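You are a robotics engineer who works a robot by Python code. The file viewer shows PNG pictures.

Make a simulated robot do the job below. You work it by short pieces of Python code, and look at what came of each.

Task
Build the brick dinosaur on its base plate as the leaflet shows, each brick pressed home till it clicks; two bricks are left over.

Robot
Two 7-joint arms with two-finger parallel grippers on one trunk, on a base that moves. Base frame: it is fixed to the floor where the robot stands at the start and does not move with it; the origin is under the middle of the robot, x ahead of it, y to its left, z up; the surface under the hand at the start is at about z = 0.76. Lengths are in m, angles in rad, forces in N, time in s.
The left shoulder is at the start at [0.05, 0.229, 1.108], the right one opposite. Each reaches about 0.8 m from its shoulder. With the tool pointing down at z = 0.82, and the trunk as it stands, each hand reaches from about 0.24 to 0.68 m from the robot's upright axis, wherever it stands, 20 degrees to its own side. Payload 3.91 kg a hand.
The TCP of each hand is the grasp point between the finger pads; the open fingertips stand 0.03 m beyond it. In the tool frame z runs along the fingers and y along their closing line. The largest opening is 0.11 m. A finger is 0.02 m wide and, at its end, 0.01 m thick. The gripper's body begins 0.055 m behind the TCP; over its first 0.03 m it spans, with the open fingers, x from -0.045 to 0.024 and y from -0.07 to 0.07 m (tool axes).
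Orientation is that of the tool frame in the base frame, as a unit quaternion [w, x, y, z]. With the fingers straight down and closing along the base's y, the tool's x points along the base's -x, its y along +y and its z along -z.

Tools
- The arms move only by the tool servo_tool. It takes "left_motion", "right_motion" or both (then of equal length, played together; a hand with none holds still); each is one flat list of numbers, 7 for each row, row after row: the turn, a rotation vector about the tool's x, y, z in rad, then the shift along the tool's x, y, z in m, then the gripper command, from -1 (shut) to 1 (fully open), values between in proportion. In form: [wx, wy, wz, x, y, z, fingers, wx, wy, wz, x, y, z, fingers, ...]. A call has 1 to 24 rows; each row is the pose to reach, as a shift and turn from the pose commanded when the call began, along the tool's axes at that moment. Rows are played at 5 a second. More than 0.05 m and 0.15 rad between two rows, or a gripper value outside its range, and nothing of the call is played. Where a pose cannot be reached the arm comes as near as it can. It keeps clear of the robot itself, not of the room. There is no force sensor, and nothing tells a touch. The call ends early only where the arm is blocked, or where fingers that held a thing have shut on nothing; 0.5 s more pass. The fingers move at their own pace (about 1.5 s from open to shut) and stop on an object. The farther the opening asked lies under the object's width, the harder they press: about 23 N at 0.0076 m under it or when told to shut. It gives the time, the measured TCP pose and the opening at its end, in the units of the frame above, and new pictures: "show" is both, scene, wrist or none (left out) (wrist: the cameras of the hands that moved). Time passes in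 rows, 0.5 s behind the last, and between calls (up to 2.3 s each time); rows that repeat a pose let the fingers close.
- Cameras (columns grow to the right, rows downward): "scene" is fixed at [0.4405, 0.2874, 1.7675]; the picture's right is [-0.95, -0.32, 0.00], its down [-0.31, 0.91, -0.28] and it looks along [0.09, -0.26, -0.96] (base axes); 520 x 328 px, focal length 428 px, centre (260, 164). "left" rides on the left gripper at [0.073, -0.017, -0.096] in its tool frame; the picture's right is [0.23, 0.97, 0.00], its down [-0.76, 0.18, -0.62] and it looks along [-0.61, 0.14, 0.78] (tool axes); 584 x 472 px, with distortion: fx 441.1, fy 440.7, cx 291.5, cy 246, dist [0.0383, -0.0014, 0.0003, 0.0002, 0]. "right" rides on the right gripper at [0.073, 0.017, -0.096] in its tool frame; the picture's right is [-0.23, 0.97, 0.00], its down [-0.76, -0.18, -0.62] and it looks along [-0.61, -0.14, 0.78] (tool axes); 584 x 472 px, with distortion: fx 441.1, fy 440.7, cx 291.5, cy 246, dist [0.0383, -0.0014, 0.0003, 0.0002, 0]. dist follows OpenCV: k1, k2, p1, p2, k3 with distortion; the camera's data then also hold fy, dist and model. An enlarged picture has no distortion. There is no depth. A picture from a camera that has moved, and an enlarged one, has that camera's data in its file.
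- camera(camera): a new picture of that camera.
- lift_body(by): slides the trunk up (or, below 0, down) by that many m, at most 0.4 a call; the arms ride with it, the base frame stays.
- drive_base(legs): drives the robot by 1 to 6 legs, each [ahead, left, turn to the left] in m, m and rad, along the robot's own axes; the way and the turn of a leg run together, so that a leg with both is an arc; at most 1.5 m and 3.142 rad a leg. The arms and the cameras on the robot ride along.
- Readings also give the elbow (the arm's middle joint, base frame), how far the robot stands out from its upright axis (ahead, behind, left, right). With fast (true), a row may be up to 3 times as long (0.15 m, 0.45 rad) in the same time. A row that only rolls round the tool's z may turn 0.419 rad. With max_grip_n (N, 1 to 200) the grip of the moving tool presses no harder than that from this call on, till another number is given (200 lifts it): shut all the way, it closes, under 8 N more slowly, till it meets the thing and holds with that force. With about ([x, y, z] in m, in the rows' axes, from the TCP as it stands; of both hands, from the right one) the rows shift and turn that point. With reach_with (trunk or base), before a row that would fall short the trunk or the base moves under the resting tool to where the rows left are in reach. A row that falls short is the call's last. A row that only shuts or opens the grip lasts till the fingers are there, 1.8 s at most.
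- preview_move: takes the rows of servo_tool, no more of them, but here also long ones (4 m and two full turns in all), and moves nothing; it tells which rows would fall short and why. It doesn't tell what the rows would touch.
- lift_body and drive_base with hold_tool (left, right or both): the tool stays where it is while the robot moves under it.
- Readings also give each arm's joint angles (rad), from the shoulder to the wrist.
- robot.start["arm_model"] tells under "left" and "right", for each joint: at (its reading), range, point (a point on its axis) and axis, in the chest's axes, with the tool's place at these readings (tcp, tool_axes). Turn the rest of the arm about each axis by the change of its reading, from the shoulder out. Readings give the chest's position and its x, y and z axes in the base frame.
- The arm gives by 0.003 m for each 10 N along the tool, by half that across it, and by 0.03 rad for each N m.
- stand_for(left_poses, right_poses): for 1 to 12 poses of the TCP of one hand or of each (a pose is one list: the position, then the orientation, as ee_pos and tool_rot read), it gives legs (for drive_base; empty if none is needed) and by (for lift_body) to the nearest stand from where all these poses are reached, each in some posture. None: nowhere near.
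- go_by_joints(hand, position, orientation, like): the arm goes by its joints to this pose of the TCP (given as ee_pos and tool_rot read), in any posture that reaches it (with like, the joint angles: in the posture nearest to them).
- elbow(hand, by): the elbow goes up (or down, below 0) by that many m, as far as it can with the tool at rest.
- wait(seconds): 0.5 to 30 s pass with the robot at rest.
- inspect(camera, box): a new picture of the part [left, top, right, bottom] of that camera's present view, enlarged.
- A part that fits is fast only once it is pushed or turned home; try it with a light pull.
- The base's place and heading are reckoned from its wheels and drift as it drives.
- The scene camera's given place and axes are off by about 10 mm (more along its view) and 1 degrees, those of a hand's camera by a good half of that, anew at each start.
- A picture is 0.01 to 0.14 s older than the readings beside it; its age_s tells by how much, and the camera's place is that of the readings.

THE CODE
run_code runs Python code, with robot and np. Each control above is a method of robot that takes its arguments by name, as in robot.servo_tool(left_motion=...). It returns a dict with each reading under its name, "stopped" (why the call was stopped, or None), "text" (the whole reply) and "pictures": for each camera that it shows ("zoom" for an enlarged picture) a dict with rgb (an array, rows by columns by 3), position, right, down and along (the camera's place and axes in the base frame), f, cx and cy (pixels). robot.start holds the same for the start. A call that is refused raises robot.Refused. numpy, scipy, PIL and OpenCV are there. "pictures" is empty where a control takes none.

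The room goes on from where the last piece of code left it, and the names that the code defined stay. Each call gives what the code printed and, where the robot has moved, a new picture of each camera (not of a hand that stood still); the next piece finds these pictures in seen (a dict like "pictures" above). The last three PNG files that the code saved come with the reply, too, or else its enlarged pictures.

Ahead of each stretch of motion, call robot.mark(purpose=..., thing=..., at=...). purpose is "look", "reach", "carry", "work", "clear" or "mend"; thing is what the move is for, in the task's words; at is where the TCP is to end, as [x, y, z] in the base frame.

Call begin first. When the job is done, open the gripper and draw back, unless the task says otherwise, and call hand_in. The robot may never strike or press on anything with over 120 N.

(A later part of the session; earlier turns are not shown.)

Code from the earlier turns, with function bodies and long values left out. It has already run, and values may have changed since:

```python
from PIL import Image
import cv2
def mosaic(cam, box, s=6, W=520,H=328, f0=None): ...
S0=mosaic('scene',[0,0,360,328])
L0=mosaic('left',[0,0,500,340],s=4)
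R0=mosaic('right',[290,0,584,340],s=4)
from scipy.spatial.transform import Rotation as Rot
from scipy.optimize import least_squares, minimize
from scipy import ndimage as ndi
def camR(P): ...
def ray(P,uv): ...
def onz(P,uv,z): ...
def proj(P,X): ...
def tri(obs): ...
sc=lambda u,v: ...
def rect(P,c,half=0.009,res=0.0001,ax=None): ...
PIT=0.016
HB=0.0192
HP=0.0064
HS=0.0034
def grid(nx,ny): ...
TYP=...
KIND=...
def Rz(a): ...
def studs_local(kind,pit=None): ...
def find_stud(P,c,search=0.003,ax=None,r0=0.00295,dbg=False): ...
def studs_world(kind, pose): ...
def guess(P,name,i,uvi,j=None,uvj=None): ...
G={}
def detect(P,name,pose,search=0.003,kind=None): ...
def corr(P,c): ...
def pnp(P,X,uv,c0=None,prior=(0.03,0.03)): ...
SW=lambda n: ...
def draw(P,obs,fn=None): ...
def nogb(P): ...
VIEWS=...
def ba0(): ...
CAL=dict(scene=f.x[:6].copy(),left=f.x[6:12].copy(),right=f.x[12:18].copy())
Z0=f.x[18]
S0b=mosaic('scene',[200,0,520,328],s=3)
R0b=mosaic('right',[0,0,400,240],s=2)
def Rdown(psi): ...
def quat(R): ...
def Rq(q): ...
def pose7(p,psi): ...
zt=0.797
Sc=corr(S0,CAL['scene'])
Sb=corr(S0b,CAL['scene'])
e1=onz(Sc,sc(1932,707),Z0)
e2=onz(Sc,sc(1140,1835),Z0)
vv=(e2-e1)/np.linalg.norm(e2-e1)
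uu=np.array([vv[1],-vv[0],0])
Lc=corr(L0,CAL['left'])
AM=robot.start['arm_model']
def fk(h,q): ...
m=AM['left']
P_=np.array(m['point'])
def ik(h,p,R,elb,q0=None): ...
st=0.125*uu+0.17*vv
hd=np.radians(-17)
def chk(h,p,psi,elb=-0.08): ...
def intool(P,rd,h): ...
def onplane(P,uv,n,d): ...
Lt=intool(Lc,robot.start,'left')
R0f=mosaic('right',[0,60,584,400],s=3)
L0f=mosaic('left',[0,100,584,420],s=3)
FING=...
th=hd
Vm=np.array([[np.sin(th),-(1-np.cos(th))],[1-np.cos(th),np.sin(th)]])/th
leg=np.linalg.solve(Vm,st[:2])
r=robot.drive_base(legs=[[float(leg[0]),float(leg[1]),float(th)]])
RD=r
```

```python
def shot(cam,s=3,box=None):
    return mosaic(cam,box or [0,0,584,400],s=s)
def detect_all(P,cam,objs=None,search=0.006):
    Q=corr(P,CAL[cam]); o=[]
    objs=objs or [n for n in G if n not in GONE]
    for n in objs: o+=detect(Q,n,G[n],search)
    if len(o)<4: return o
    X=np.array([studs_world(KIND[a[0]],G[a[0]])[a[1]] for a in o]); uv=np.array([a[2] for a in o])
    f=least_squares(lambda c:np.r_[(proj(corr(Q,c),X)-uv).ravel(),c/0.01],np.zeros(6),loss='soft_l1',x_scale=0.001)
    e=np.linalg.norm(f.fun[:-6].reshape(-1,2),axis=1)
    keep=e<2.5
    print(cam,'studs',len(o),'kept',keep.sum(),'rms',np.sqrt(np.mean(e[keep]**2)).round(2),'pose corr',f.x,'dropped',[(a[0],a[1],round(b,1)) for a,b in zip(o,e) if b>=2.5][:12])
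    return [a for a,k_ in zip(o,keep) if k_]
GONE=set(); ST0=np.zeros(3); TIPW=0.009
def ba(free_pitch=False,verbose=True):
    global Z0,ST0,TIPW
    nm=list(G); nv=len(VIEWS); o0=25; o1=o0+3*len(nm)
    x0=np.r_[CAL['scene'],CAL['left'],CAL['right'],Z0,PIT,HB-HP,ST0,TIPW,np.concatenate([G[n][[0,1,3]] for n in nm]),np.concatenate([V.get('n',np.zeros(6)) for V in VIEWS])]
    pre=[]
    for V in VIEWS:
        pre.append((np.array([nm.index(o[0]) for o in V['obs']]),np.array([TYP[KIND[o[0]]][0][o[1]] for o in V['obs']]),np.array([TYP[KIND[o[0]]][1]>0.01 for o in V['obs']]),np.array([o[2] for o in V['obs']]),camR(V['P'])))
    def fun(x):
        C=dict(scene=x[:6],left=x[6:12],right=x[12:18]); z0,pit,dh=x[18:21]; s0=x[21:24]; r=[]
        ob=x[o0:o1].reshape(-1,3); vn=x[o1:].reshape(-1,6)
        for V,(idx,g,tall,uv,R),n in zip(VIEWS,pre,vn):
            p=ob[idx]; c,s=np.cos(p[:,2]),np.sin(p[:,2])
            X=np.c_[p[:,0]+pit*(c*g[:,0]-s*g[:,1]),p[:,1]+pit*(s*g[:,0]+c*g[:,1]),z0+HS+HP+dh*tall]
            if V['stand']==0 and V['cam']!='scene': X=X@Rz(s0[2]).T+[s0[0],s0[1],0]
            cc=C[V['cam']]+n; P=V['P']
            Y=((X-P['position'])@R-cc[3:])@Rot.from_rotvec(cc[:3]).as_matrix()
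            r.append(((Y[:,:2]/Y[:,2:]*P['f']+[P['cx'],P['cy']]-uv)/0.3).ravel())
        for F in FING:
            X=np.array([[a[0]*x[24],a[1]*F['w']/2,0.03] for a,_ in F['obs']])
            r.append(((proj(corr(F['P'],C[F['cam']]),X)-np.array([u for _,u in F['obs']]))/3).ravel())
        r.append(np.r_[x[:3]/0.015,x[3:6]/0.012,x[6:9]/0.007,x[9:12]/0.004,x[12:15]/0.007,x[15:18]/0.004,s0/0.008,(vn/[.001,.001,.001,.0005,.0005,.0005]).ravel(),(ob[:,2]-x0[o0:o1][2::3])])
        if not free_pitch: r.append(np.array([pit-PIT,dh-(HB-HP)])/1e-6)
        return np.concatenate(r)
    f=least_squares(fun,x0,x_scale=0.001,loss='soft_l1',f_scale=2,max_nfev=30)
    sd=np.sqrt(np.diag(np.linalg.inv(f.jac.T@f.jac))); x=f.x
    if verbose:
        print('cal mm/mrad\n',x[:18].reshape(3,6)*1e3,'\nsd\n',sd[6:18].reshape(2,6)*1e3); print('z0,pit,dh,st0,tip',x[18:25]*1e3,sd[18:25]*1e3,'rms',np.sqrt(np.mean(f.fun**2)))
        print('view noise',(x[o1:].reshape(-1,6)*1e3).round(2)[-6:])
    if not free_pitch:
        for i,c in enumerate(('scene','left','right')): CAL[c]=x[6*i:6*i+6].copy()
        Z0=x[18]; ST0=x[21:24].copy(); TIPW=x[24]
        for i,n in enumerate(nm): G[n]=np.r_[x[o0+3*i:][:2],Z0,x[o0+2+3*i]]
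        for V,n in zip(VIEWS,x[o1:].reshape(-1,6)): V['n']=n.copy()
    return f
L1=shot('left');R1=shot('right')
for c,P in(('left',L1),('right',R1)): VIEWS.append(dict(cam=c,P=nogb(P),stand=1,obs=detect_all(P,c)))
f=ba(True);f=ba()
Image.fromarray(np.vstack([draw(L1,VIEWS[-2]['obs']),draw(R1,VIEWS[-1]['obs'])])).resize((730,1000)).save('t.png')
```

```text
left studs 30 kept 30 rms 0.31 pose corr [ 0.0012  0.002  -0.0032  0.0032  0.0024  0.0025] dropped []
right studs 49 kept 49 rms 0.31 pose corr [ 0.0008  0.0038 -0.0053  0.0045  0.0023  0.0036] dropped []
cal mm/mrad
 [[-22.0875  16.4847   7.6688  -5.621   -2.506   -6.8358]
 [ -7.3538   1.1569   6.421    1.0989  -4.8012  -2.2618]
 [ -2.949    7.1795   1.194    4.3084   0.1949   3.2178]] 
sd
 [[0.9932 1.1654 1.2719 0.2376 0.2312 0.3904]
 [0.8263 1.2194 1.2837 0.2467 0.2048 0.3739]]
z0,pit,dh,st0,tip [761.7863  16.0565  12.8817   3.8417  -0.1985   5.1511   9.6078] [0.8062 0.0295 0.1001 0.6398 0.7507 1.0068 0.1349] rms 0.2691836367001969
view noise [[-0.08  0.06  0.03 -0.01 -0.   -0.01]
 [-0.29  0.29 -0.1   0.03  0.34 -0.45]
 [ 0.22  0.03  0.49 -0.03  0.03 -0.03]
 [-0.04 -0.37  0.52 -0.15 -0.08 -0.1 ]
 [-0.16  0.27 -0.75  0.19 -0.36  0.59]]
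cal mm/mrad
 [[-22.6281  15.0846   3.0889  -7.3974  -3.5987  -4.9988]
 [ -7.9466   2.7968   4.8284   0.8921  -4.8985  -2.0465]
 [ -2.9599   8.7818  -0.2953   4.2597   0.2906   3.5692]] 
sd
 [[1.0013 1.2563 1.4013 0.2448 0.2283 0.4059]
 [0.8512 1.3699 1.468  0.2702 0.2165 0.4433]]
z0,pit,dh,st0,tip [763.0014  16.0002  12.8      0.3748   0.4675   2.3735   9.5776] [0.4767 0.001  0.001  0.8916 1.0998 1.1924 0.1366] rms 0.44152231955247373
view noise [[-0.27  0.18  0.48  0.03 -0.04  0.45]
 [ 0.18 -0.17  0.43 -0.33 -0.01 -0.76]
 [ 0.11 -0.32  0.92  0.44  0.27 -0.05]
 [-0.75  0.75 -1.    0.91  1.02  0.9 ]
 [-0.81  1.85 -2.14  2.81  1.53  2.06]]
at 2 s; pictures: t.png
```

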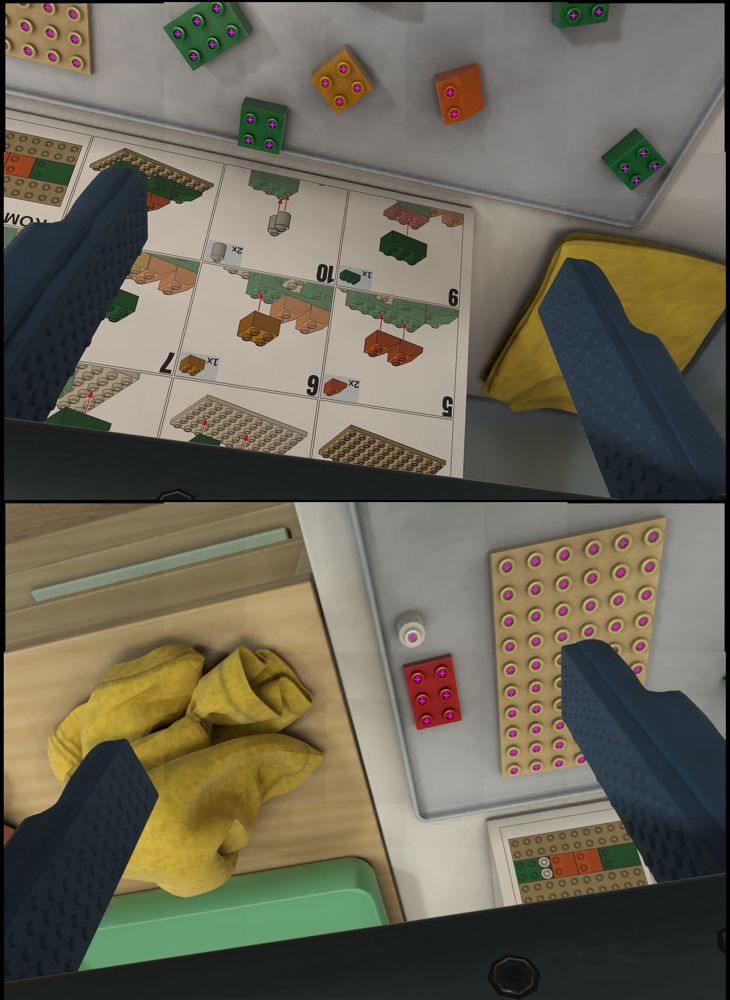

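```python
import inspect as _i
def ba(free_pitch=False,verbose=True):
    global Z0,ST0,TIPW
    nm=list(G); nv=len(VIEWS); o0=25; o1=o0+3*len(nm)
    x0=np.r_[CAL['scene'],CAL['left'],CAL['right'],Z0,PIT,HB-HP,ST0,TIPW,np.concatenate([G[n][[0,1,3]] for n in nm]),np.concatenate([V.get('n',np.zeros(6)) for V in VIEWS])]
    pre=[]
    for V in VIEWS:
        pre.append((np.array([nm.index(o[0]) for o in V['obs']]),np.array([TYP[KIND[o[0]]][0][o[1]] for o in V['obs']]),np.array([TYP[KIND[o[0]]][1]>0.01 for o in V['obs']]),np.array([o[2] for o in V['obs']]),camR(V['P'])))
    def fun(x):
        C=dict(scene=x[:6],left=x[6:12],right=x[12:18]); z0,pit,dh=x[18:21]; s0=x[21:24]; r=[]
        if not free_pitch:
            r.append(np.array([pit-PIT,dh-(HB-HP)])/1e-3); pit=PIT; dh=HB-HP
        ob=x[o0:o1].reshape(-1,3); vn=x[o1:].reshape(-1,6)
        for V,(idx,g,tall,uv,R),n in zip(VIEWS,pre,vn):
            p=ob[idx]; c,s=np.cos(p[:,2]),np.sin(p[:,2])
            X=np.c_[p[:,0]+pit*(c*g[:,0]-s*g[:,1]),p[:,1]+pit*(s*g[:,0]+c*g[:,1]),z0+HS+HP+dh*tall]
            if V['stand']==0 and V['cam']!='scene': X=X@Rz(s0[2]).T+[s0[0],s0[1],0]
            cc=C[V['cam']]+n; P=V['P']
            Y=((X-P['position'])@R-cc[3:])@Rot.from_rotvec(cc[:3]).as_matrix()
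            r.append(((Y[:,:2]/Y[:,2:]*P['f']+[P['cx'],P['cy']]-uv)/(0.3*np.maximum(1,0.3/Y[:,2:]))).ravel())
        for F in FING:
            X=np.array([[a[0]*x[24],a[1]*F['w']/2,0.03] for a,_ in F['obs']])
            r.append(((proj(corr(F['P'],C[F['cam']]),X)-np.array([u for _,u in F['obs']]))/3).ravel())
        r.append(np.r_[x[:3]/0.015,x[3:6]/0.012,x[6:9]/0.007,x[9:12]/0.004,x[12:15]/0.007,x[15:18]/0.004,s0/0.008,(vn/[.001,.001,.001,.0005,.0005,.0005]).ravel(),(ob[:,2]-x0[o0:o1][2::3])])
        return np.concatenate(r)
    f=least_squares(fun,x0,x_scale=0.001,method='lm')
    sd=np.sqrt(np.diag(np.linalg.inv(f.jac.T@f.jac))); x=f.x
    if verbose:
        print('cal mrad/mm\n',(x[:18].reshape(3,6)*1e3).round(2),'\nsd\n',(sd[6:18].reshape(2,6)*1e3).round(2)); print('z0,pit,dh,st0,tip',(x[18:25]*1e3).round(3),(sd[18:25]*1e3).round(3),'rms',np.sqrt(np.mean(f.fun**2)).round(3))
        print('view noise',(x[o1:].reshape(-1,6)*1e3).round(2)[-6:])
    if not free_pitch:
        for i,c in enumerate(('scene','left','right')): CAL[c]=x[6*i:6*i+6].copy()
        Z0=x[18]; ST0=x[21:24].copy(); TIPW=x[24]
        for i,n in enumerate(nm): G[n]=np.r_[x[o0+3*i:][:2],Z0,x[o0+2+3*i]]
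        for V,n in zip(VIEWS,x[o1:].reshape(-1,6)): V['n']=n.copy()
    return f
f=ba()
CMD={h:[np.array(RD[h+'_ee_pos']),Rq(RD[h+'_tool_rot']),1.0] for h in('left','right')}
def gw(w): return float(np.clip(w/0.055-1,-1,1))
def rel_rows(h,poses):
    p0,R0_,_=CMD[h]; out=[]
    for p,R,g in poses: out+=list(Rot.from_matrix(R0_.T@R).as_rotvec())+list(R0_.T@(np.asarray(p)-p0))+[g]
    return [float(a) for a in out]
def path(h,via,R1,g1=None,n=None,turn=(0,1),gr=(0,0.8),rad=0.03,vmax=0.042,wmax=0.135,start=None):
    """smooth path through via points with rounded corners; turn/gr = share of the time in which the hand turns / the fingers move"""
    p0,R0_,g0=start or CMD[h]; g1=g0 if g1 is None else g1
    W=[np.asarray(p0,float)]+[np.asarray(v,float) for v in via]; pts=[W[0]]
    for i in range(1,len(W)-1):
        a,b,c=W[i-1:i+2]; la,lc=np.linalg.norm(b-a),np.linalg.norm(c-b)
        A=b+(a-b)/la*min(rad,la*0.5); C=b+(c-b)/lc*min(rad,lc*0.5)
        pts+=[(1-t)**2*A+2*t*(1-t)*b+t*t*C for t in np.linspace(0,1,15)]
    pts=np.array(pts+[W[-1]]); s=np.r_[0,np.cumsum(np.linalg.norm(np.diff(pts,axis=0),axis=1))]
    rv=Rot.from_matrix(R0_.T@R1).as_rotvec()
    def ease(t,a=0.28):
        t=np.clip(t,0,1); v=1/(1-a)
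        return np.where(t<a,v*t*t/(2*a),np.where(t>1-a,1-v*(1-t)**2/(2*a),v*(t-a/2)))
    if n is None: n=int(np.ceil(max(3,s[-1]/0.72/vmax,np.sqrt(s[-1]/0.0022),np.linalg.norm(rv)/0.85/wmax/(turn[1]-turn[0]))))
    out=[]
    for t in np.arange(1,n+1)/n:
        d=float(ease(t))*s[-1]; p=np.array([np.interp(d,s,pts[:,k_]) for k_ in range(3)])
        out.append((p,R0_@Rot.from_rotvec(rv*float(ease((t-turn[0])/(turn[1]-turn[0]),0.15))).as_matrix(),g0+(g1-g0)*float(np.clip((t-gr[0])/(gr[1]-gr[0]),0,1))))
    return out
LOG=[]
def play(left=None,right=None,preview=False,**kw):
    global RD
    a={}
    if left: a['left_motion']=rel_rows('left',left)
    if right: a['right_motion']=rel_rows('right',right)
    if preview:
        r=robot.preview_move(**a); print(len(left or right),'rows;',r['text']); return r
    r=robot.servo_tool(**a,**kw); RD=r
    for h,ps in(('left',left),('right',right)):
        if ps:
            CMD[h]=[np.array(ps[-1][0]),ps[-1][1],ps[-1][2]]
            dp=(np.array(r[h+'_ee_pos'])-CMD[h][0])*1e3; dr=Rot.from_matrix(Rq(r[h+'_tool_rot'])@CMD[h][1].T).as_rotvec()*1e3
            print(h,'t',r['t'],'rows',len(ps),'pos',r[h+'_ee_pos'],'read-cmd mm',dp.round(1),'mrad',dr.round(0),'w',r[h+'_width'],'q',r[h+'_joint angles'],'chest z',r['chest position'][2])
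            LOG.append((h,CMD[h][0].copy(),dp,dr))
    if r['stopped']: print('STOPPED',r['stopped'],r['text'])
    return r
def cam_at(h,p,R):
    T=corr(FING[0 if h=='left' else 1]['P'],CAL[h]); Q=dict(f=441.1,cx=291.5,cy=246,position=p+R@T['position'])
    for k_ in('right','down','along'): Q[k_]=R@T[k_]
    return Q
UV=lambda u,v,z:u*uu+v*vv+np.array([0,0,z])
pts=np.array([UV(.535,.075,.77),UV(.535,.17,.77),UV(.695,.07,.77),UV(.695,.165,.77),UV(.566,.122,.9),UV(.566,.122,.83)])
for u,v,z,ps in[(.42,-.07,.97,15),(.44,-.08,.96,20),(.44,-.07,.94,15),(.42,-.06,.95,10)]:
    print(u,v,z,ps,proj(cam_at('right',UV(u,v,z),Rdown(np.radians(ps))),pts).round().tolist()); chk('right',UV(u,v,z),ps,-0.05)
```

```text
cal mrad/mm
 [[-21.92  16.74   7.63  -5.74  -2.61  -4.53]
 [ -7.16   1.26   6.37   1.01  -4.82  -2.29]
 [ -2.9    7.13   1.2    4.39   0.23   3.16]] 
sd
 [[0.97 1.12 1.22 0.22 0.22 0.38]
 [0.82 1.18 1.23 0.23 0.2  0.36]]
z0,pit,dh,st0,tip [763.136  16.     12.8     3.371  -0.284   5.162   9.612] [0.384 1.    1.    0.548 0.721 0.97  0.13 ] rms 0.278
view noise [[-0.1   0.07  0.03 -0.01 -0.   -0.01]
 [-0.28  0.1  -0.09 -0.31  0.13 -0.51]
 [ 0.17  0.25  0.52  0.37  0.13 -0.09]
 [ 0.17 -0.61  0.48 -0.47 -0.28 -0.15]
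 [-0.18  0.54 -0.68  0.56 -0.3   0.5 ]]
0.42 -0.07 0.97 15 [[401.0, 240.0], [496.0, 268.0], [324.0, 352.0], [404.0, 370.0], [479.0, 410.0], [449.0, 330.0]]
right [ 0.381 -0.19   0.97 ] 15 [ 1.14  1.13 -0.86  2.43 -1.45  1.91 -2.44] 0.0 margin 0.09
0.44 -0.08 0.96 20 [[408.0, 242.0], [500.0, 277.0], [316.0, 353.0], [395.0, 375.0], [484.0, 421.0], [453.0, 337.0]]
right [ 0.397 -0.205  0.96 ] 20 [ 1.13  1.14 -0.9   2.36 -1.51  1.88 -2.62] 0.0 margin 0.13
0.44 -0.07 0.94 15 [[421.0, 245.0], [524.0, 275.0], [334.0, 365.0], [420.0, 383.0], [515.0, 439.0], [476.0, 345.0]]
right [ 0.4   -0.196  0.94 ] 15 [ 1.15  1.13 -1.01  2.37 -1.57  1.81 -2.51] 0.0 margin 0.14
0.42 -0.06 0.95 10 [[412.0, 244.0], [519.0, 266.0], [342.0, 364.0], [429.0, 377.0], [508.0, 427.0], [471.0, 338.0]]
right [ 0.384 -0.18   0.95 ] 10 [ 1.16  1.12 -0.98  2.44 -1.52  1.85 -2.34] 0.0 margin 0.07
at 2 s; pictures: none, as the robot has not moved
```

```python
g=G['g1']; print(g,np.degrees(g[3]))
pl=path('left',[[g[0]-0.01,g[1]+0.005,0.93],[g[0],g[1],Z0+0.03+0.05]],Rdown(g[3]),gw(0.052),rad=0.08)
pr=path('right',[UV(.42,-.06,.98)],CMD['right'][1],gw(0.052),n=len(pl))
play(pl,pr,preview=True)
robot.mark(purpose='reach',thing='green 2x2 brick',at=[float(g[0]),float(g[1]),float(Z0+0.036)])
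r=play(pl,pr)
L2=shot('left');R2=shot('right')
for c,P in(('left',L2),('right',R2)): VIEWS.append(dict(cam=c,P=nogb(P),stand=1,obs=detect_all(P,c)))
draw(L2,VIEWS[-2]['obs'],'t.png');draw(R2,VIEWS[-1]['obs'],'t2.png');
```

```text
[ 0.7538  0.0724  0.7631 -0.3066] -17.568338894192546
12 rows; every row is in reach
left t 4.9 rows 12 pos [0.757, 0.0732, 0.8454] read-cmd mm [3.2 0.8 2.3] mrad [ 4. -1.  3.] w 0.0523 q [1.503, 0.326, -1.707, 1.058, -1.552, 1.403, -2.412] chest z 1.1075
right t 4.9 rows 12 pos [0.3846, -0.1794, 0.9798] read-cmd mm [ 0.5  0.8 -0.2] mrad [-2.  2.  0.] w 0.0524 q [1.482, 1.117, -1.21, 2.395, -1.386, 1.791, -1.852] chest z 1.1075
left studs 8 kept 8 rms 0.09 pose corr [ 0.0007 -0.0005  0.0013 -0.0019 -0.0011 -0.0014] dropped []
right studs 49 kept 49 rms 0.06 pose corr [-0.0009 -0.0002 -0.0001 -0.0006 -0.0005  0.0007] dropped []
at 5 s; pictures: scene, right, left, t.png, t2.png
```

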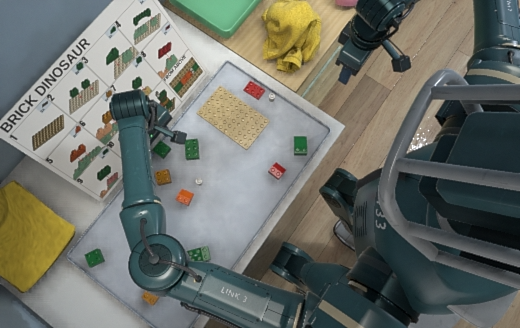

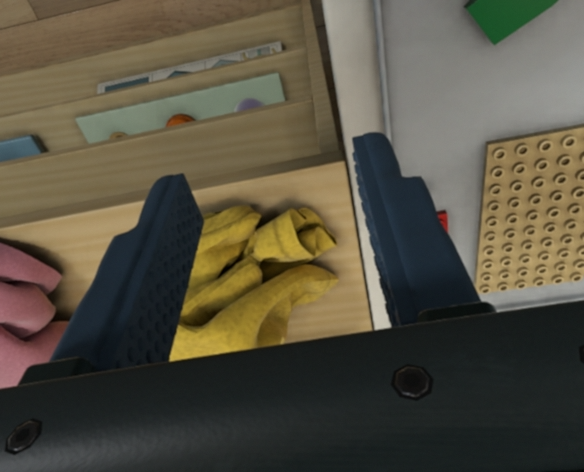

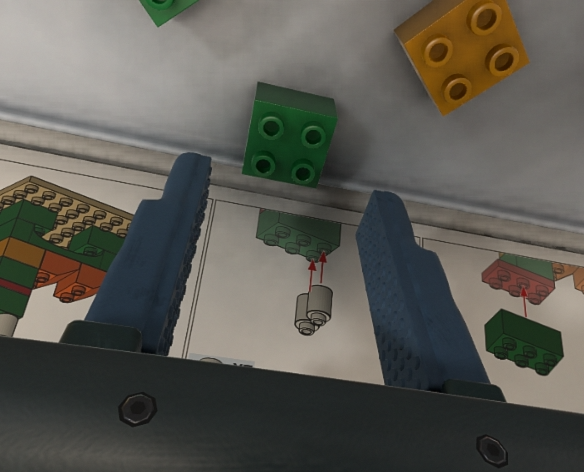

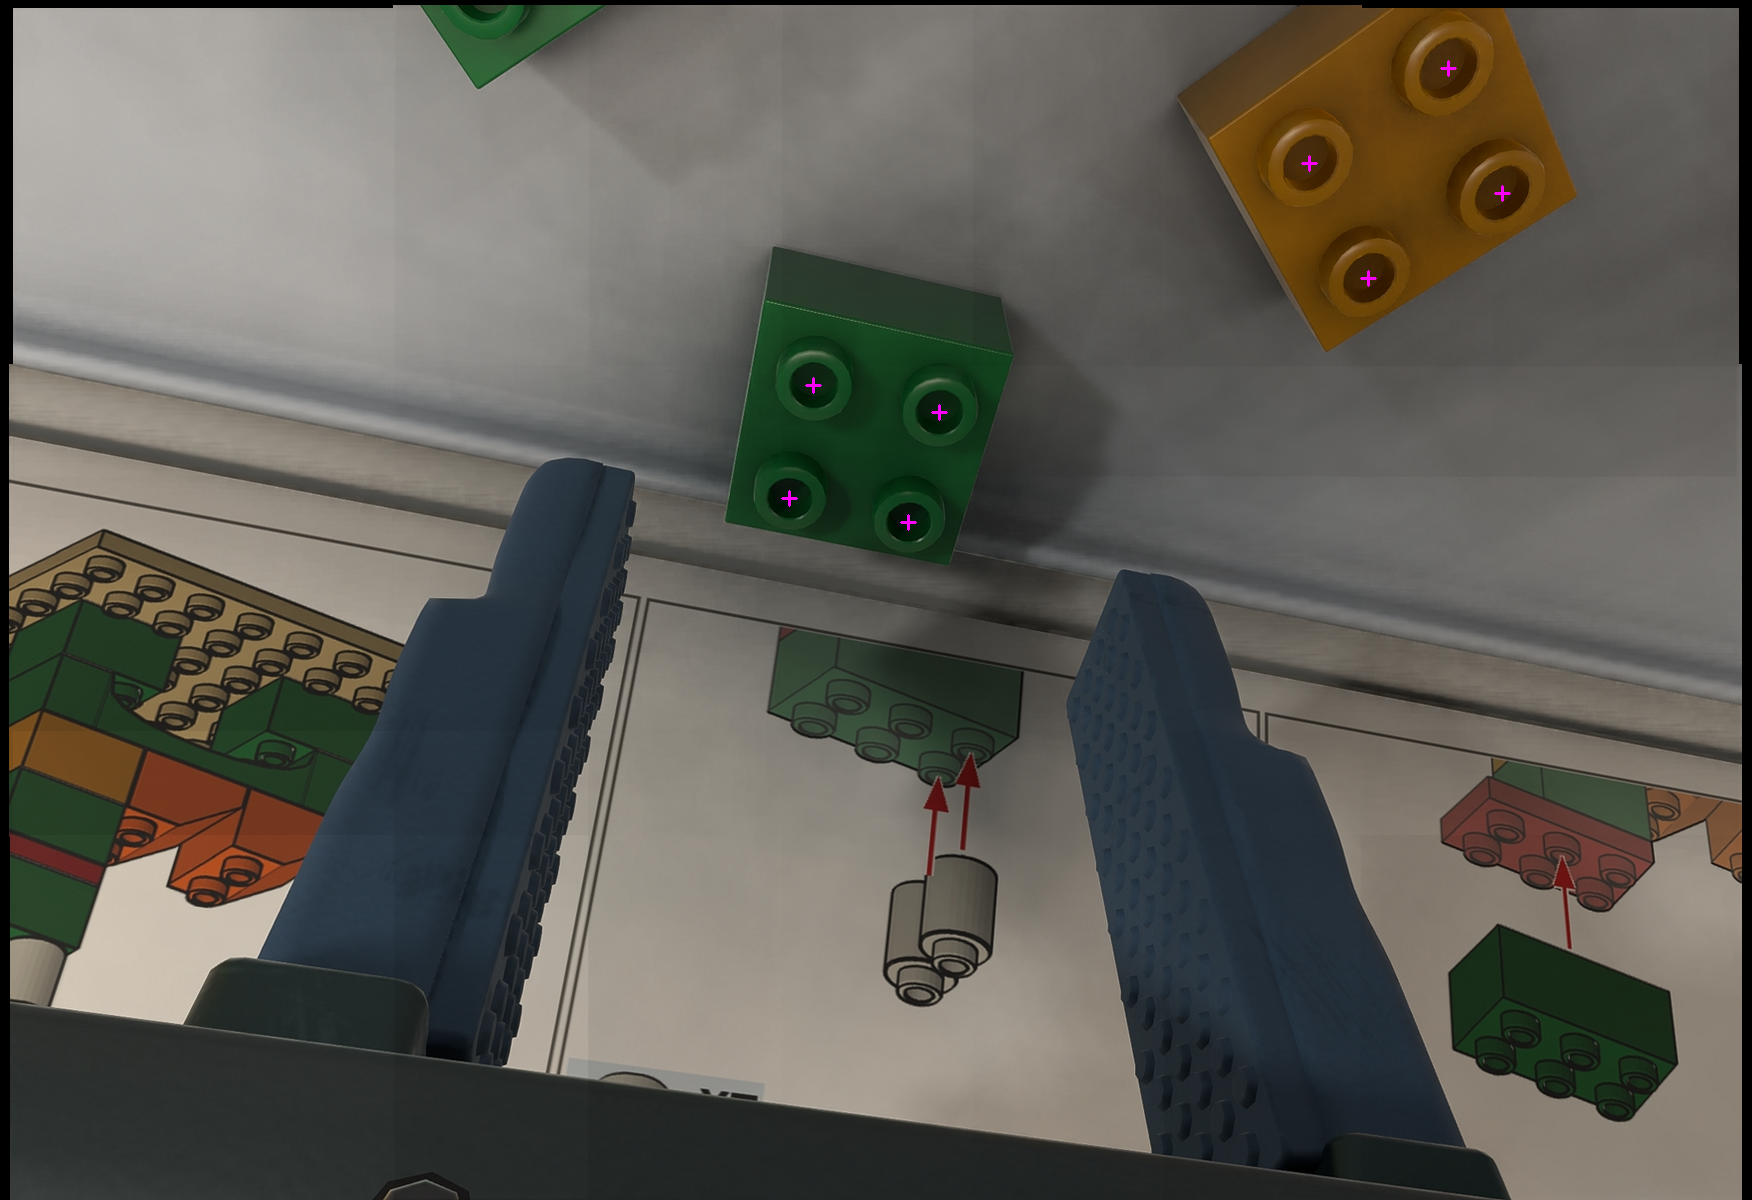

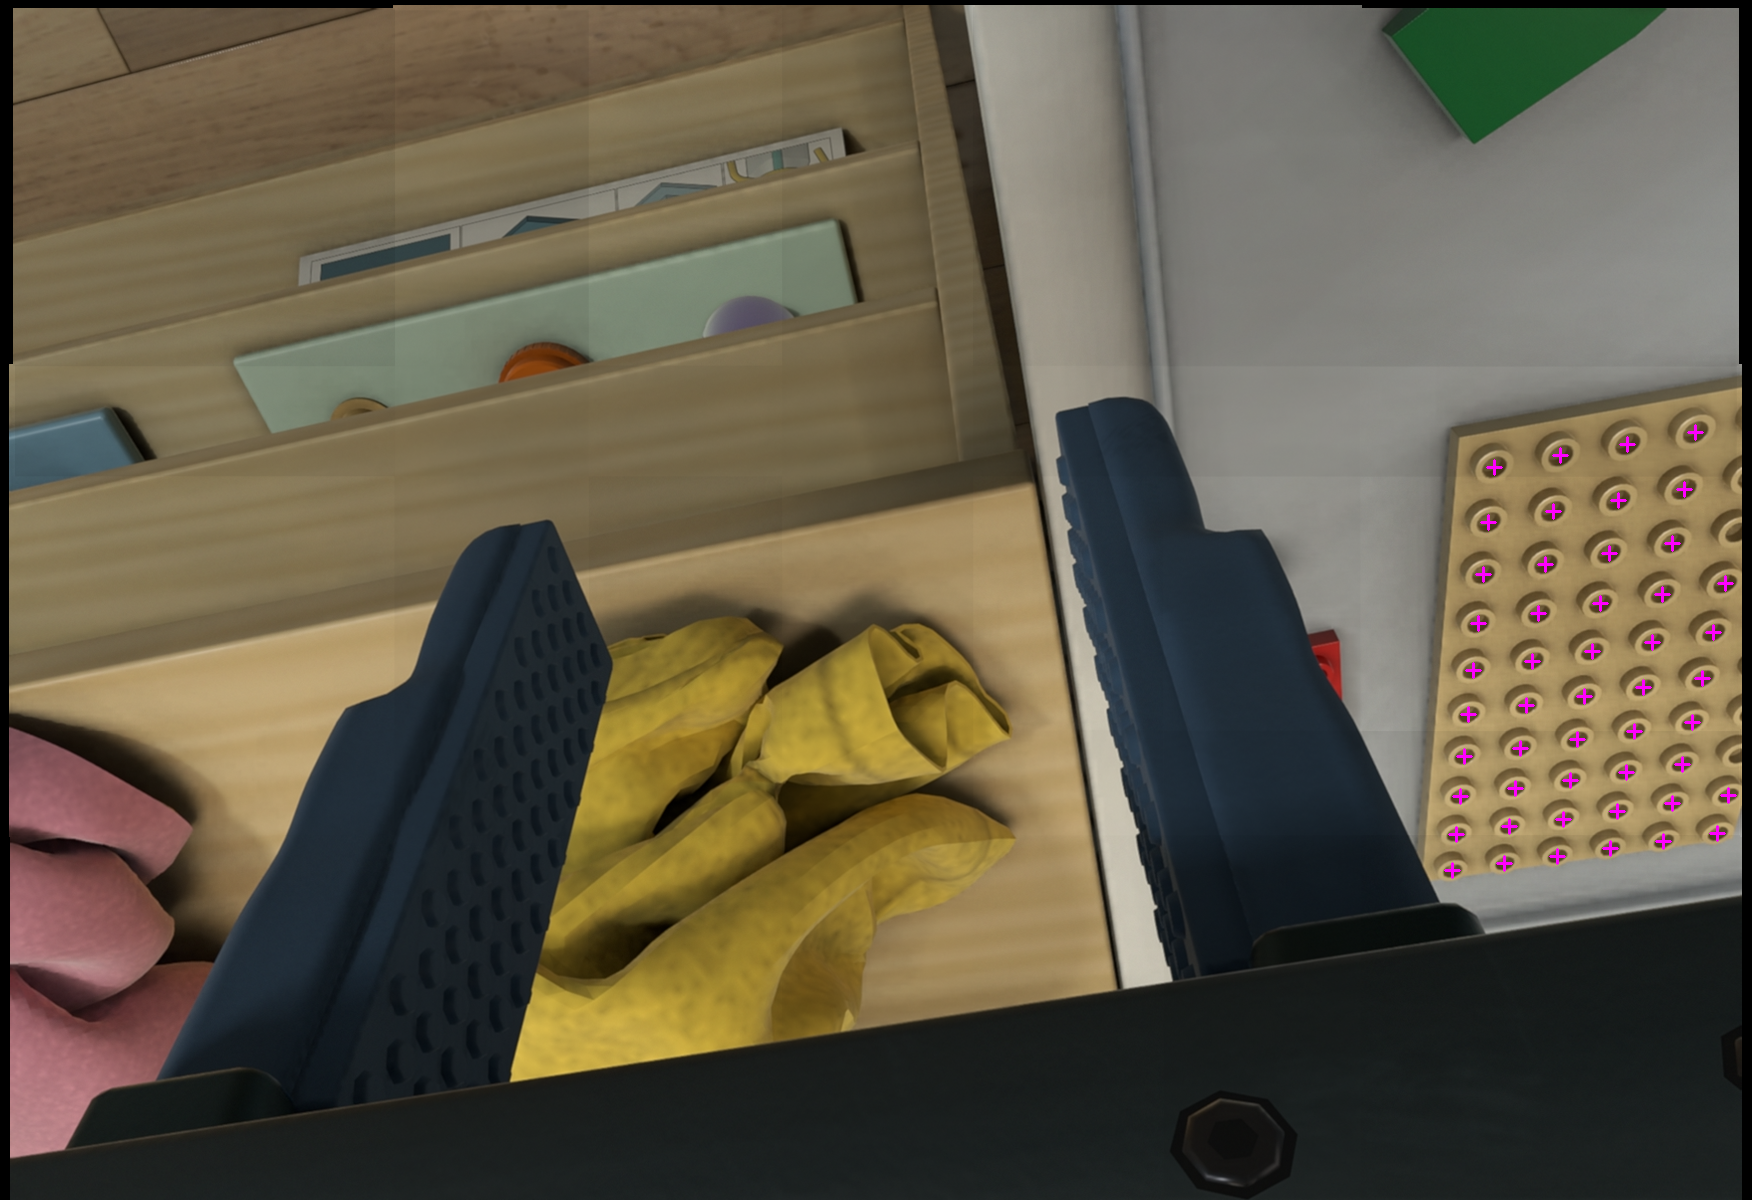

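```python
r=robot.camera(camera='left'); print(r['text'], r.keys()); print(r['pictures']['left']['position'],L2['position'],seen['left']['position'])
print(nogb(intool(L2,RD,'left')));print(nogb(intool(R2,RD,'right')))
L2b=shot('left'); o=detect_all(L2b,'left')
print(np.array([a[2] for a in o])-np.array([a[2] for a in VIEWS[-2]['obs']]))
f=ba(True);f=ba()
Q=corr(L2,CAL['left']+VIEWS[-2]['n']); g=G['g1']; Rb=Rz(g[3])
def inframe(P,p,R):
    Q=dict(P); Q['position']=R.T@(P['position']-p)
    for k_ in('right','down','along'): Q[k_]=R.T@P[k_]
    return Q
Qb=inframe(Q,g[:3],Rb)
for uv in[(766,301),(1013,355),(950,565),(725,522)]: print(onz(Qb,uv,HB)*1e3)
for uv in[(774,247),(1001,297)]: print(onz(Qb,uv,0)*1e3)
```

```text
taken dict_keys(['stopped', 'text', 'taken', 'pictures'])
[0.6829 0.0794 0.9407] [0.6829 0.0794 0.9407] [0.6829 0.0794 0.9407]
{'position': array([ 0.0726, -0.0158, -0.0953]), 'right': array([0.2274, 0.9738, 0.0023]), 'down': array([-0.7612,  0.1792, -0.6232]), 'along': array([-0.6073,  0.1399,  0.7821]), 'f': 1323.3000000000002, 'cx': 874.5, 'cy': 738.0}
{'position': array([ 0.0728,  0.0182, -0.0976]), 'right': array([-0.2264,  0.974 , -0.0014]), 'down': array([-0.7622, -0.1781, -0.6223]), 'along': array([-0.6063, -0.1398,  0.7827]), 'f': 1323.3000000000002, 'cx': 874.5, 'cy': 738.0}
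left studs 8 kept 8 rms 0.09 pose corr [ 0.0006 -0.0006  0.0013 -0.0019 -0.0011 -0.0014] dropped []
[[ 0.0115  0.0163]
 [-0.0055 -0.0075]
 [ 0.0263  0.0158]
 [ 0.0257 -0.0008]
 [-0.0247  0.0098]
 [-0.004  -0.0011]
 [-0.0284  0.0253]
 [-0.0148  0.0082]]
cal mrad/mm
 [[-22.26  16.09   7.21  -5.92  -2.31  -7.15]
 [ -7.42   1.21   6.38   1.08  -4.82  -2.42]
 [ -3.27   7.33   0.89   4.32   0.15   3.31]] 
sd
 [[0.95 1.03 1.06 0.22 0.22 0.37]
 [0.67 0.98 1.04 0.22 0.19 0.35]]
z0,pit,dh,st0,tip [762.069  16.055  12.892   3.313  -0.701   4.86    9.611] [0.547 0.02  0.096 0.492 0.612 0.852 0.13 ] rms 0.287
view noise [[-0.39  0.44 -0.21  0.02  0.41 -0.52]
 [ 0.38  0.03  0.69 -0.01  0.19 -0.25]
 [-0.4   0.06  0.28  0.52  0.24  0.03]
 [-0.04  0.79 -0.58  0.9  -0.12  0.45]
 [ 0.56 -0.67  0.35 -0.83 -0.61 -0.28]
 [-0.36 -0.3  -0.37 -0.43 -0.27  0.47]]
cal mrad/mm
 [[-22.21  16.42   7.08  -6.06  -2.57  -4.8 ]
 [ -7.17   1.44   6.29   0.96  -4.83  -2.58]
 [ -3.19   7.33   0.82   4.43   0.18   3.32]] 
sd
 [[0.94 1.02 1.06 0.21 0.22 0.36]
 [0.67 0.98 1.04 0.21 0.19 0.35]]
z0,pit,dh,st0,tip [763.248  16.     12.8     2.841  -0.68    4.891   9.615] [0.351 1.    1.    0.461 0.612 0.852 0.13 ] rms 0.302
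view noise [[-0.37  0.23 -0.22 -0.29  0.12 -0.39]
 [ 0.33  0.27  0.68  0.33  0.21 -0.27]
 [-0.17 -0.24  0.24  0.14 -0.02  0.2 ]
 [-0.07  1.   -0.55  1.15 -0.1   0.44]
 [ 0.72 -0.74  0.34 -1.02 -0.69 -0.91]
 [-0.42 -0.06 -0.3   0.06 -0.03  0.54]]
[-15.7271 -15.4738  19.2   ]
[-15.8431  15.59    19.2   ]
[15.1796 15.8389 19.2   ]
[ 15.377  -15.5763  19.2   ]
[-15.7129 -15.5179   0.    ]
[-15.9642  15.6171   0.    ]
at 5 s; pictures: 175_zoom.png, 176_zoom.png, 177_zoom.png
```

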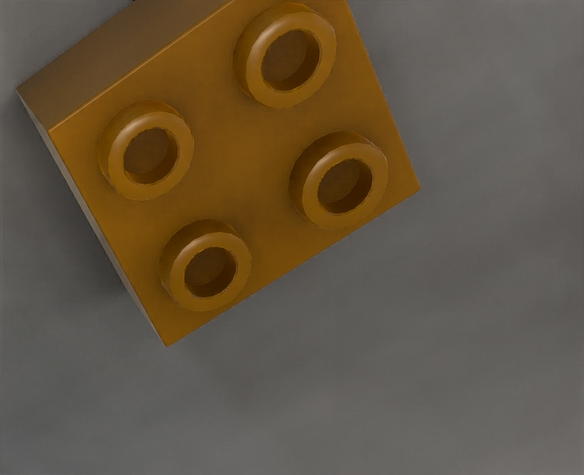

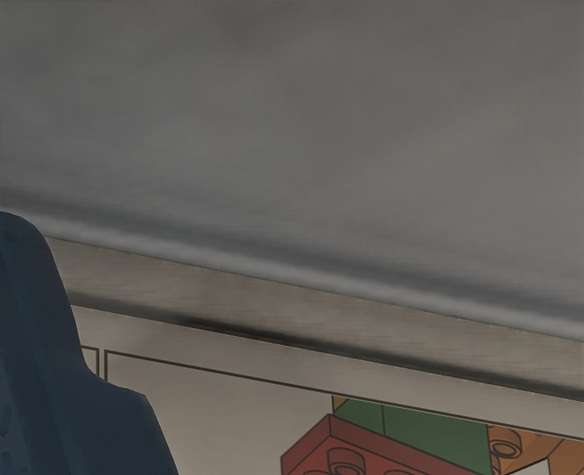

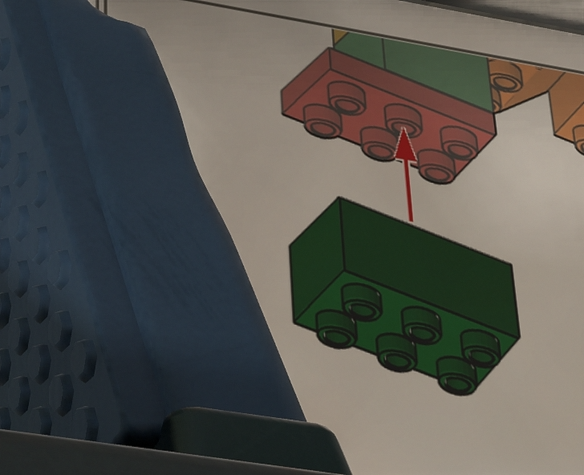

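```python
def tnom(h):
    s=1 if h=='left' else -1; a=0.2268; c=np.sqrt(1-a*a); cz=0.7824; sz=np.sqrt(1-cz*cz)
    return dict(position=np.array([0.0728,-0.017*s,-0.096]),right=np.array([a*s,c,0]),down=np.array([-cz*c,cz*a*s,-sz]),along=np.array([-sz*c,sz*a*s,cz]))
for F in FING: F['P'].update(tnom(F['cam']))
def toolcam(P,h):
    Q=dict(P); Q.update(tnom(h)); return corr(Q,CAL[h])
def edge_pts(P,A,B,sp=5,n=12,minst=1.0):
    a,b=proj(P,A),proj(P,B); Ln=np.linalg.norm(b-a); d=(b-a)/Ln; nr=np.array([-d[1],d[0]]); out=[]
    ss=np.arange(-sp-3,sp+3.01,0.25); im=P.setdefault('_f',P['rgb'].astype(np.float32)); Hh,Ww=im.shape[:2]
    for t in np.linspace(0.1,0.9,n):
        c=a+(b-a)*t
        if not(20<c[0]<Ww-20 and 20<c[1]<Hh-20): continue
        pts=c+ss[:,None,None]*nr+np.linspace(-1,1,7)[None,:,None]*d*min(6,Ln*0.04)
        pr=np.stack([ndi.map_coordinates(im[...,k_],[pts[...,1],pts[...,0]],order=1).mean(1) for k_ in range(3)],1)
        g=np.linalg.norm(ndi.gaussian_filter1d(pr,4,axis=0,order=1,mode='nearest'),axis=1)*4
        j=g[12:-12].argmax()+12
        if g[j]>minst and 12<j<len(ss)-13:
            dj=0.5*(g[j-1]-g[j+1])/(g[j-1]-2*g[j]+g[j+1]); out.append(c+nr*(ss[j]+0.25*dj))
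    return np.array(out).reshape(-1,2)
def line_res(P,A,B,pts):
    a,b=proj(P,A),proj(P,B); d=(b-a)/np.linalg.norm(b-a); return (pts-a)@np.array([-d[1],d[0]])
GAP=0.0008
def box_edges(kind,campos,gap=None,h=None):
    nx,ny=TYP[kind][2]; gap=GAP if gap is None else gap; h=h or TYP[kind][1]; a=(nx*PIT-gap)/2; b=(ny*PIT-gap)/2
    c=[(-a,-b),(a,-b),(a,b),(-a,b)]; E=[]
    vis=[campos[1]<-ny*PIT/2-0.012,campos[0]>nx*PIT/2+0.012,campos[1]>ny*PIT/2+0.012,campos[0]<-nx*PIT/2-0.012]
    for i in range(4):
        p,q=c[i],c[(i+1)%4]
        E.append((np.r_[p,h],np.r_[q,h]))
        if vis[i]: E.append((np.r_[p,0],np.r_[q,0]))
        if vis[i] or vis[i-1]: E.append((np.r_[p,0],np.r_[p,h]))
    return E
data=[]
for P,V,ns in[(L0,VIEWS[1],['g1','g2','g3','y']),(L1,VIEWS[3],['g32','y','g3']),(L2,VIEWS[5],['g1','y']),(R0,VIEWS[2],['red','plate']),(R1,VIEWS[4],['red']),(R2,VIEWS[6],['plate'])]:
    for n in ns:
        Qb=inframe(corr(P,CAL[V['cam']]+V['n']),G[n][:3],Rz(G[n][3])); kd=KIND[n]; h0=TYP[kd][1]
        E=box_edges(kd,Qb['position']); pts=[edge_pts(Qb,*e,sp=6) for e in E]
        def fun(x):
            dz=np.array([0,0,h0+HS-x[1]-x[2]])
            return np.concatenate([line_res(Qb,A+dz,B+dz,p) for (A,B),p in zip(box_edges(kd,Qb['position'],x[0],x[1]),pts)])
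        f=least_squares(fun,[GAP,h0,HS],x_scale=1e-4,loss='cauchy',f_scale=0.5); print(V['cam'],n,(f.x*1e3).round(2),np.median(np.abs(f.fun)).round(2),len(f.fun))
```

```text
left g1 [ 0.55 18.62  2.63] 0.32 67
left g2 [ 0.68 18.68  2.02] 0.13 57
left g3 [ 0.38 18.38  1.43] 1.32 66
left y [ 0.36 19.15  6.97] 0.38 69
left g32 [ 0.59 19.34  3.85] 0.19 70
left y [ 0.52 19.27  4.23] 0.08 106
left g3 [ 0.51 18.75  4.22] 0.09 83
left g1 [ 0.69 19.33  3.99] 0.15 84
left y [ 0.47 18.86  4.28] 0.22 56
right red [2.57 5.5  3.61] 1.15 44
right plate [-0.26  3.12  3.17] 1.56 62
right red [0.59 5.9  4.2 ] 0.07 84
right plate [0.49 6.09 4.2 ] 0.12 53
at 5 s; pictures: none, as the robot has not moved
```

```python
HS=0.004; GAP=0.0005
f=ba(verbose=False); print(Z0)
for P,V,ns in[(L0,VIEWS[1],['g1','g2','g3','y']),(L1,VIEWS[3],['g32','y','g3']),(L2,VIEWS[5],['g1','y']),(R0,VIEWS[2],['red','plate']),(R1,VIEWS[4],['red']),(R2,VIEWS[6],['plate'])]:
    for n in ns:
        Qb=inframe(corr(P,CAL[V['cam']]+V['n']),G[n][:3],Rz(G[n][3])); kd=KIND[n]; h0=TYP[kd][1]
        E=box_edges(kd,Qb['position']); pts=[edge_pts(Qb,*e,sp=4) for e in E]
        def fun(x):
            dz=np.array([0,0,h0+HS-x[1]-x[2]])
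            return np.concatenate([line_res(Qb,A+dz,B+dz,p) for (A,B),p in zip(box_edges(kd,Qb['position'],x[0],x[1]),pts)])
        f=least_squares(fun,[GAP,h0,HS],x_scale=1e-4,loss='cauchy',f_scale=0.3); print(V['cam'],n,(f.x*1e3).round(2),np.median(np.abs(f.fun)).round(2),len(f.fun))
z=robot.inspect(camera='left',box=[235,75,345,195])
```

```text
0.7620112539889199
left g1 [    1.58 -2151.56     3.35] 0.94 51
left g2 [ 0.85 19.33  1.91] 1.35 36
left g3 [ 1.02 17.34  4.55] 0.54 31
left y [ 0.72 18.77  2.53] 1.14 29
left g32 [ 0.59 19.32  3.88] 0.19 70
left y [ 0.51 19.23  4.22] 0.06 104
left g3 [ 0.52 18.8   4.18] 0.08 84
left g1 [ 0.67 19.3   3.99] 0.16 84
left y [ 0.45 18.8   4.3 ] 0.15 56
right red [1.68 6.83 2.14] 1.06 45
right plate [0.19 7.17 3.51] 0.99 35
right red [0.6  5.91 4.2 ] 0.08 84
right plate [0.47 6.11 4.17] 0.16 61
at 5 s; pictures: 178_zoom.png
```

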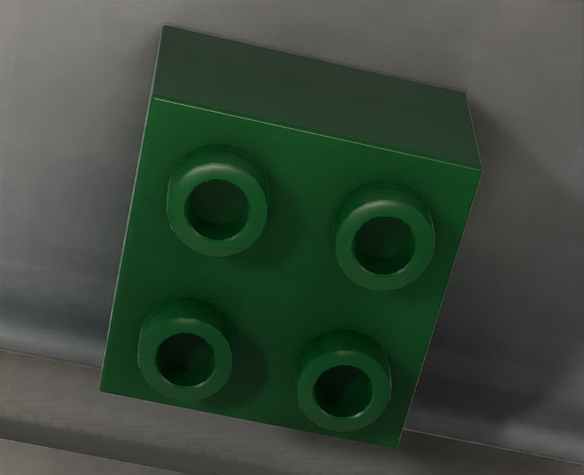

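```python
FL=np.diag([-1.,1,-1]); BV=0.00015
def model_edges(kind,campos):
    if kind=='cyl': return []
    nx,ny=TYP[kind][2]; h=TYP[kind][1]; a=nx*PIT/2-0.00027; b=ny*PIT/2-0.00027
    if kind in('s22','s32'):
        xr=a-PIT+0.0003; E=[(np.r_[a,-b,h-BV],np.r_[a,b,h-BV])]+[(np.r_[xr+0.001,s*b,h-BV],np.r_[a,s*b,h-BV]) for s in(-1,1)]
        if campos[0]>a+0.012: E+=[(np.r_[a,-b,BV],np.r_[a,b,BV])]+[(np.r_[a,s*b,BV],np.r_[a,s*b,h-BV]) for s in(-1,1)]
        if campos[0]<-a-0.012: E+=[(np.r_[-a,-b,BV],np.r_[-a,b,BV])]
        if LIP: E+=[(np.r_[-a,-b,LIP],np.r_[-a,b,LIP])]
        return E
    E=[(A+[0,0,BV],B+[0,0,BV]) for A,B in box_edges(kind,campos,0.00054,h-2*BV)]
    if kind=='arch': E=[(A,B) for A,B in E if not(A[2]<0.001 and B[2]<0.001 and abs(A[0]-B[0])>0.05)]
    return E
LIP=None
def fit_obj(Pt,kind,p,R,search=0.004,tilt_sd=0.01,edges=True,verbose=True,name='',R_prior=None,skip=(),sp=4):
    """pose of a brick in the frame of camera Pt, from its stud holes and edges"""
    SL=studs_local(kind); p=np.array(p,float); Rp=R if R_prior is None else R_prior
    for it in range(2):
        ds=[(i,find_stud(Pt,p+R@X,search if it==0 else 0.0012,ax=R)) for i,X in enumerate(SL) if i not in skip]; ds=[(i,d) for i,d in ds if d]
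        if not ds: print(name,'no studs'); return None
        X=SL[[i for i,_ in ds]]; uv=np.array([d['uv'] for _,d in ds]); E=[];pts=[]
        for stage in range(1+2*(edges and it==1)):
            if stage:
                Qb=inframe(Pt,p,R); E=model_edges(kind,Qb['position']); Qb['_f']=Pt.setdefault('_f',Pt['rgb'].astype(np.float32)); pts=[edge_pts(Qb,*e,sp=sp if stage==1 else 3) for e in E]
            def fun(x):
                R2=R@Rot.from_rotvec(x[3:]).as_matrix(); Qb=inframe(Pt,p+x[:3],R2)
                er=np.concatenate([line_res(Qb,A,B,q) for (A,B),q in zip(E,pts)]+[np.zeros(0)])
                er=np.sign(er)*np.sqrt(np.log1p((er/0.6)**2))*0.6/1.5
                sr=((proj(Qb,X)-uv)/0.2).ravel(); sr=np.sign(sr)*np.sqrt(np.log1p((sr/(4 if it else 50))**2))*(4 if it else 50)
                return np.r_[sr,er,Rot.from_matrix(Rp.T@R2).as_rotvec()/[tilt_sd,tilt_sd,0.2],x[:3]/0.01]
            f=least_squares(fun,np.zeros(6),x_scale=0.001,method='lm'); p=p+f.x[:3]; R=R@Rot.from_rotvec(f.x[3:]).as_matrix()
    sd=np.sqrt(np.diag(np.linalg.inv(f.jac.T@f.jac))); Qb=inframe(Pt,p,R)
    e=np.linalg.norm(proj(Qb,X)-uv,axis=1)
    if verbose: print(name,kind,'studs',len(ds),'res px',np.median(e).round(2),e.max().round(2),'edges',[round(float(np.median(line_res(Qb,A,B,q))),1) for (A,B),q in zip(E,pts) if len(q)>3],'p mm',(p*1e3).round(2),'rot mrad',(Rot.from_matrix(Rp.T@R).as_rotvec()*1e3).round(1),'sd',(sd*1e3).round(2),'r',round(np.mean([d['r'] for _,d in ds])*1e3,3))
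    return p,R
def tool_now(h): return np.array(RD[h+'_ee_pos']),Rq(RD[h+'_tool_rot'])
def see(Pt,h,name,**k):
    pt,Rt=tool_now(h); g=G[name]
    return fit_obj(Pt,KIND[name],Rt.T@(g[:3]-pt),Rt.T@Rz(g[3]),name=name,**k)
def overlay(Pt,items,fn,crop=None):
    im=Pt['rgb'].copy()
    for kind,p,R,col in items:
        Qb=inframe(Pt,p,R)
        for A,B in (model_edges(kind,Qb['position'])):
            a,b=proj(Qb,A),proj(Qb,B); cv2.line(im,tuple((a*16).astype(int)),tuple((b*16).astype(int)),col,1,cv2.LINE_AA,4)
        for X in studs_local(kind): cv2.circle(im,tuple((proj(Qb,X)*16).astype(int)),40,col,-1,cv2.LINE_AA,4)
    if crop: im=im[crop[1]:crop[3],crop[0]:crop[2]]
    Image.fromarray(im).save(fn)
Pt=toolcam(L2,'left'); pb,Rb=see(Pt,'left','g1',tilt_sd=0.002); see(Pt,'left','g1',tilt_sd=0.05);see(Pt,'left','g1',tilt_sd=0.05,edges=False)
```

```text
g1 b22 studs 4 res px 0.06 0.13 edges [-0.1, -0.4, 0.1, -0.1, -0.9, 0.4, 1.0] p mm [ 1.67 -0.78 83.03] rot mrad [ 0.4 -0.1 -0. ] sd [0.09 0.04 0.15 1.71 1.57 1.19] r 2.965
g1 b22 studs 4 res px 0.05 0.11 edges [-0.1, -0.3, 0.1, -0.2, -0.9, 0.4, 1.0] p mm [ 1.66 -0.75 83.04] rot mrad [ 1.9 -0.3  0.5] sd [0.11 0.08 0.16 3.24 2.56 1.42] r 2.966
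g1 b22 studs 4 res px 0.04 0.04 edges [] p mm [ 1.65 -0.73 83.02] rot mrad [ 3.  -1.3  0.8] sd [0.21 0.12 0.24 4.69 4.62 1.59] r 2.966
at 5 s; pictures: none, as the robot has not moved
```

```python
def goal(h,pb,Rb,pg,Rg):
    """commanded tool pose at which a frame now seen at (pb,Rb) in the tool comes to lie at (pg,Rg) in the tool"""
    Rn=Rb@Rg.T; pn=pb-Rn@np.asarray(pg); return CMD[h][0]+CMD[h][1]@pn,CMD[h][1]@Rn
def go(h,ps,**k): return play(**{h:ps},**k)
def mark(pu,th,at): robot.mark(purpose=pu,thing=th,at=[round(float(a),4) for a in at])
p,R=goal('left',pb,Rb,[0,0,0.0365],FL)
ps=path('left',[p],R,gw(0.044),n=4); ps.append((p,R,-1))
mark('reach','green 2x2 brick',p); r=go('left',ps)
P=shot('left'); Pt=toolcam(P,'left'); HELD=fit_obj(Pt,'b22',[0,0,0.0365],FL,tilt_sd=0.03)
overlay(Pt,[('b22',*HELD,(255,0,255))],'t.png',[400,200,1400,900])
```

```text
left t 6.8 rows 5 pos [0.7539, 0.0735, 0.7982] read-cmd mm [1.9 1.2 1.6] mrad [-6.  3. -1.] w 0.0308 q [1.422, 0.312, -1.724, 1.021, -1.581, 1.323, -2.431] chest z 1.1075
 b22 studs 4 res px 0.29 0.39 edges [0.8, 1.4, -1.5, -0.1, -2.5, 2.3, -0.6] p mm [-2.16  0.44 35.73] rot mrad [16.  -9.2 -7.3] sd [0.13 0.07 0.12 2.68 2.56 1.25] r 2.986
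at 7 s; pictures: scene, left, t.png
```

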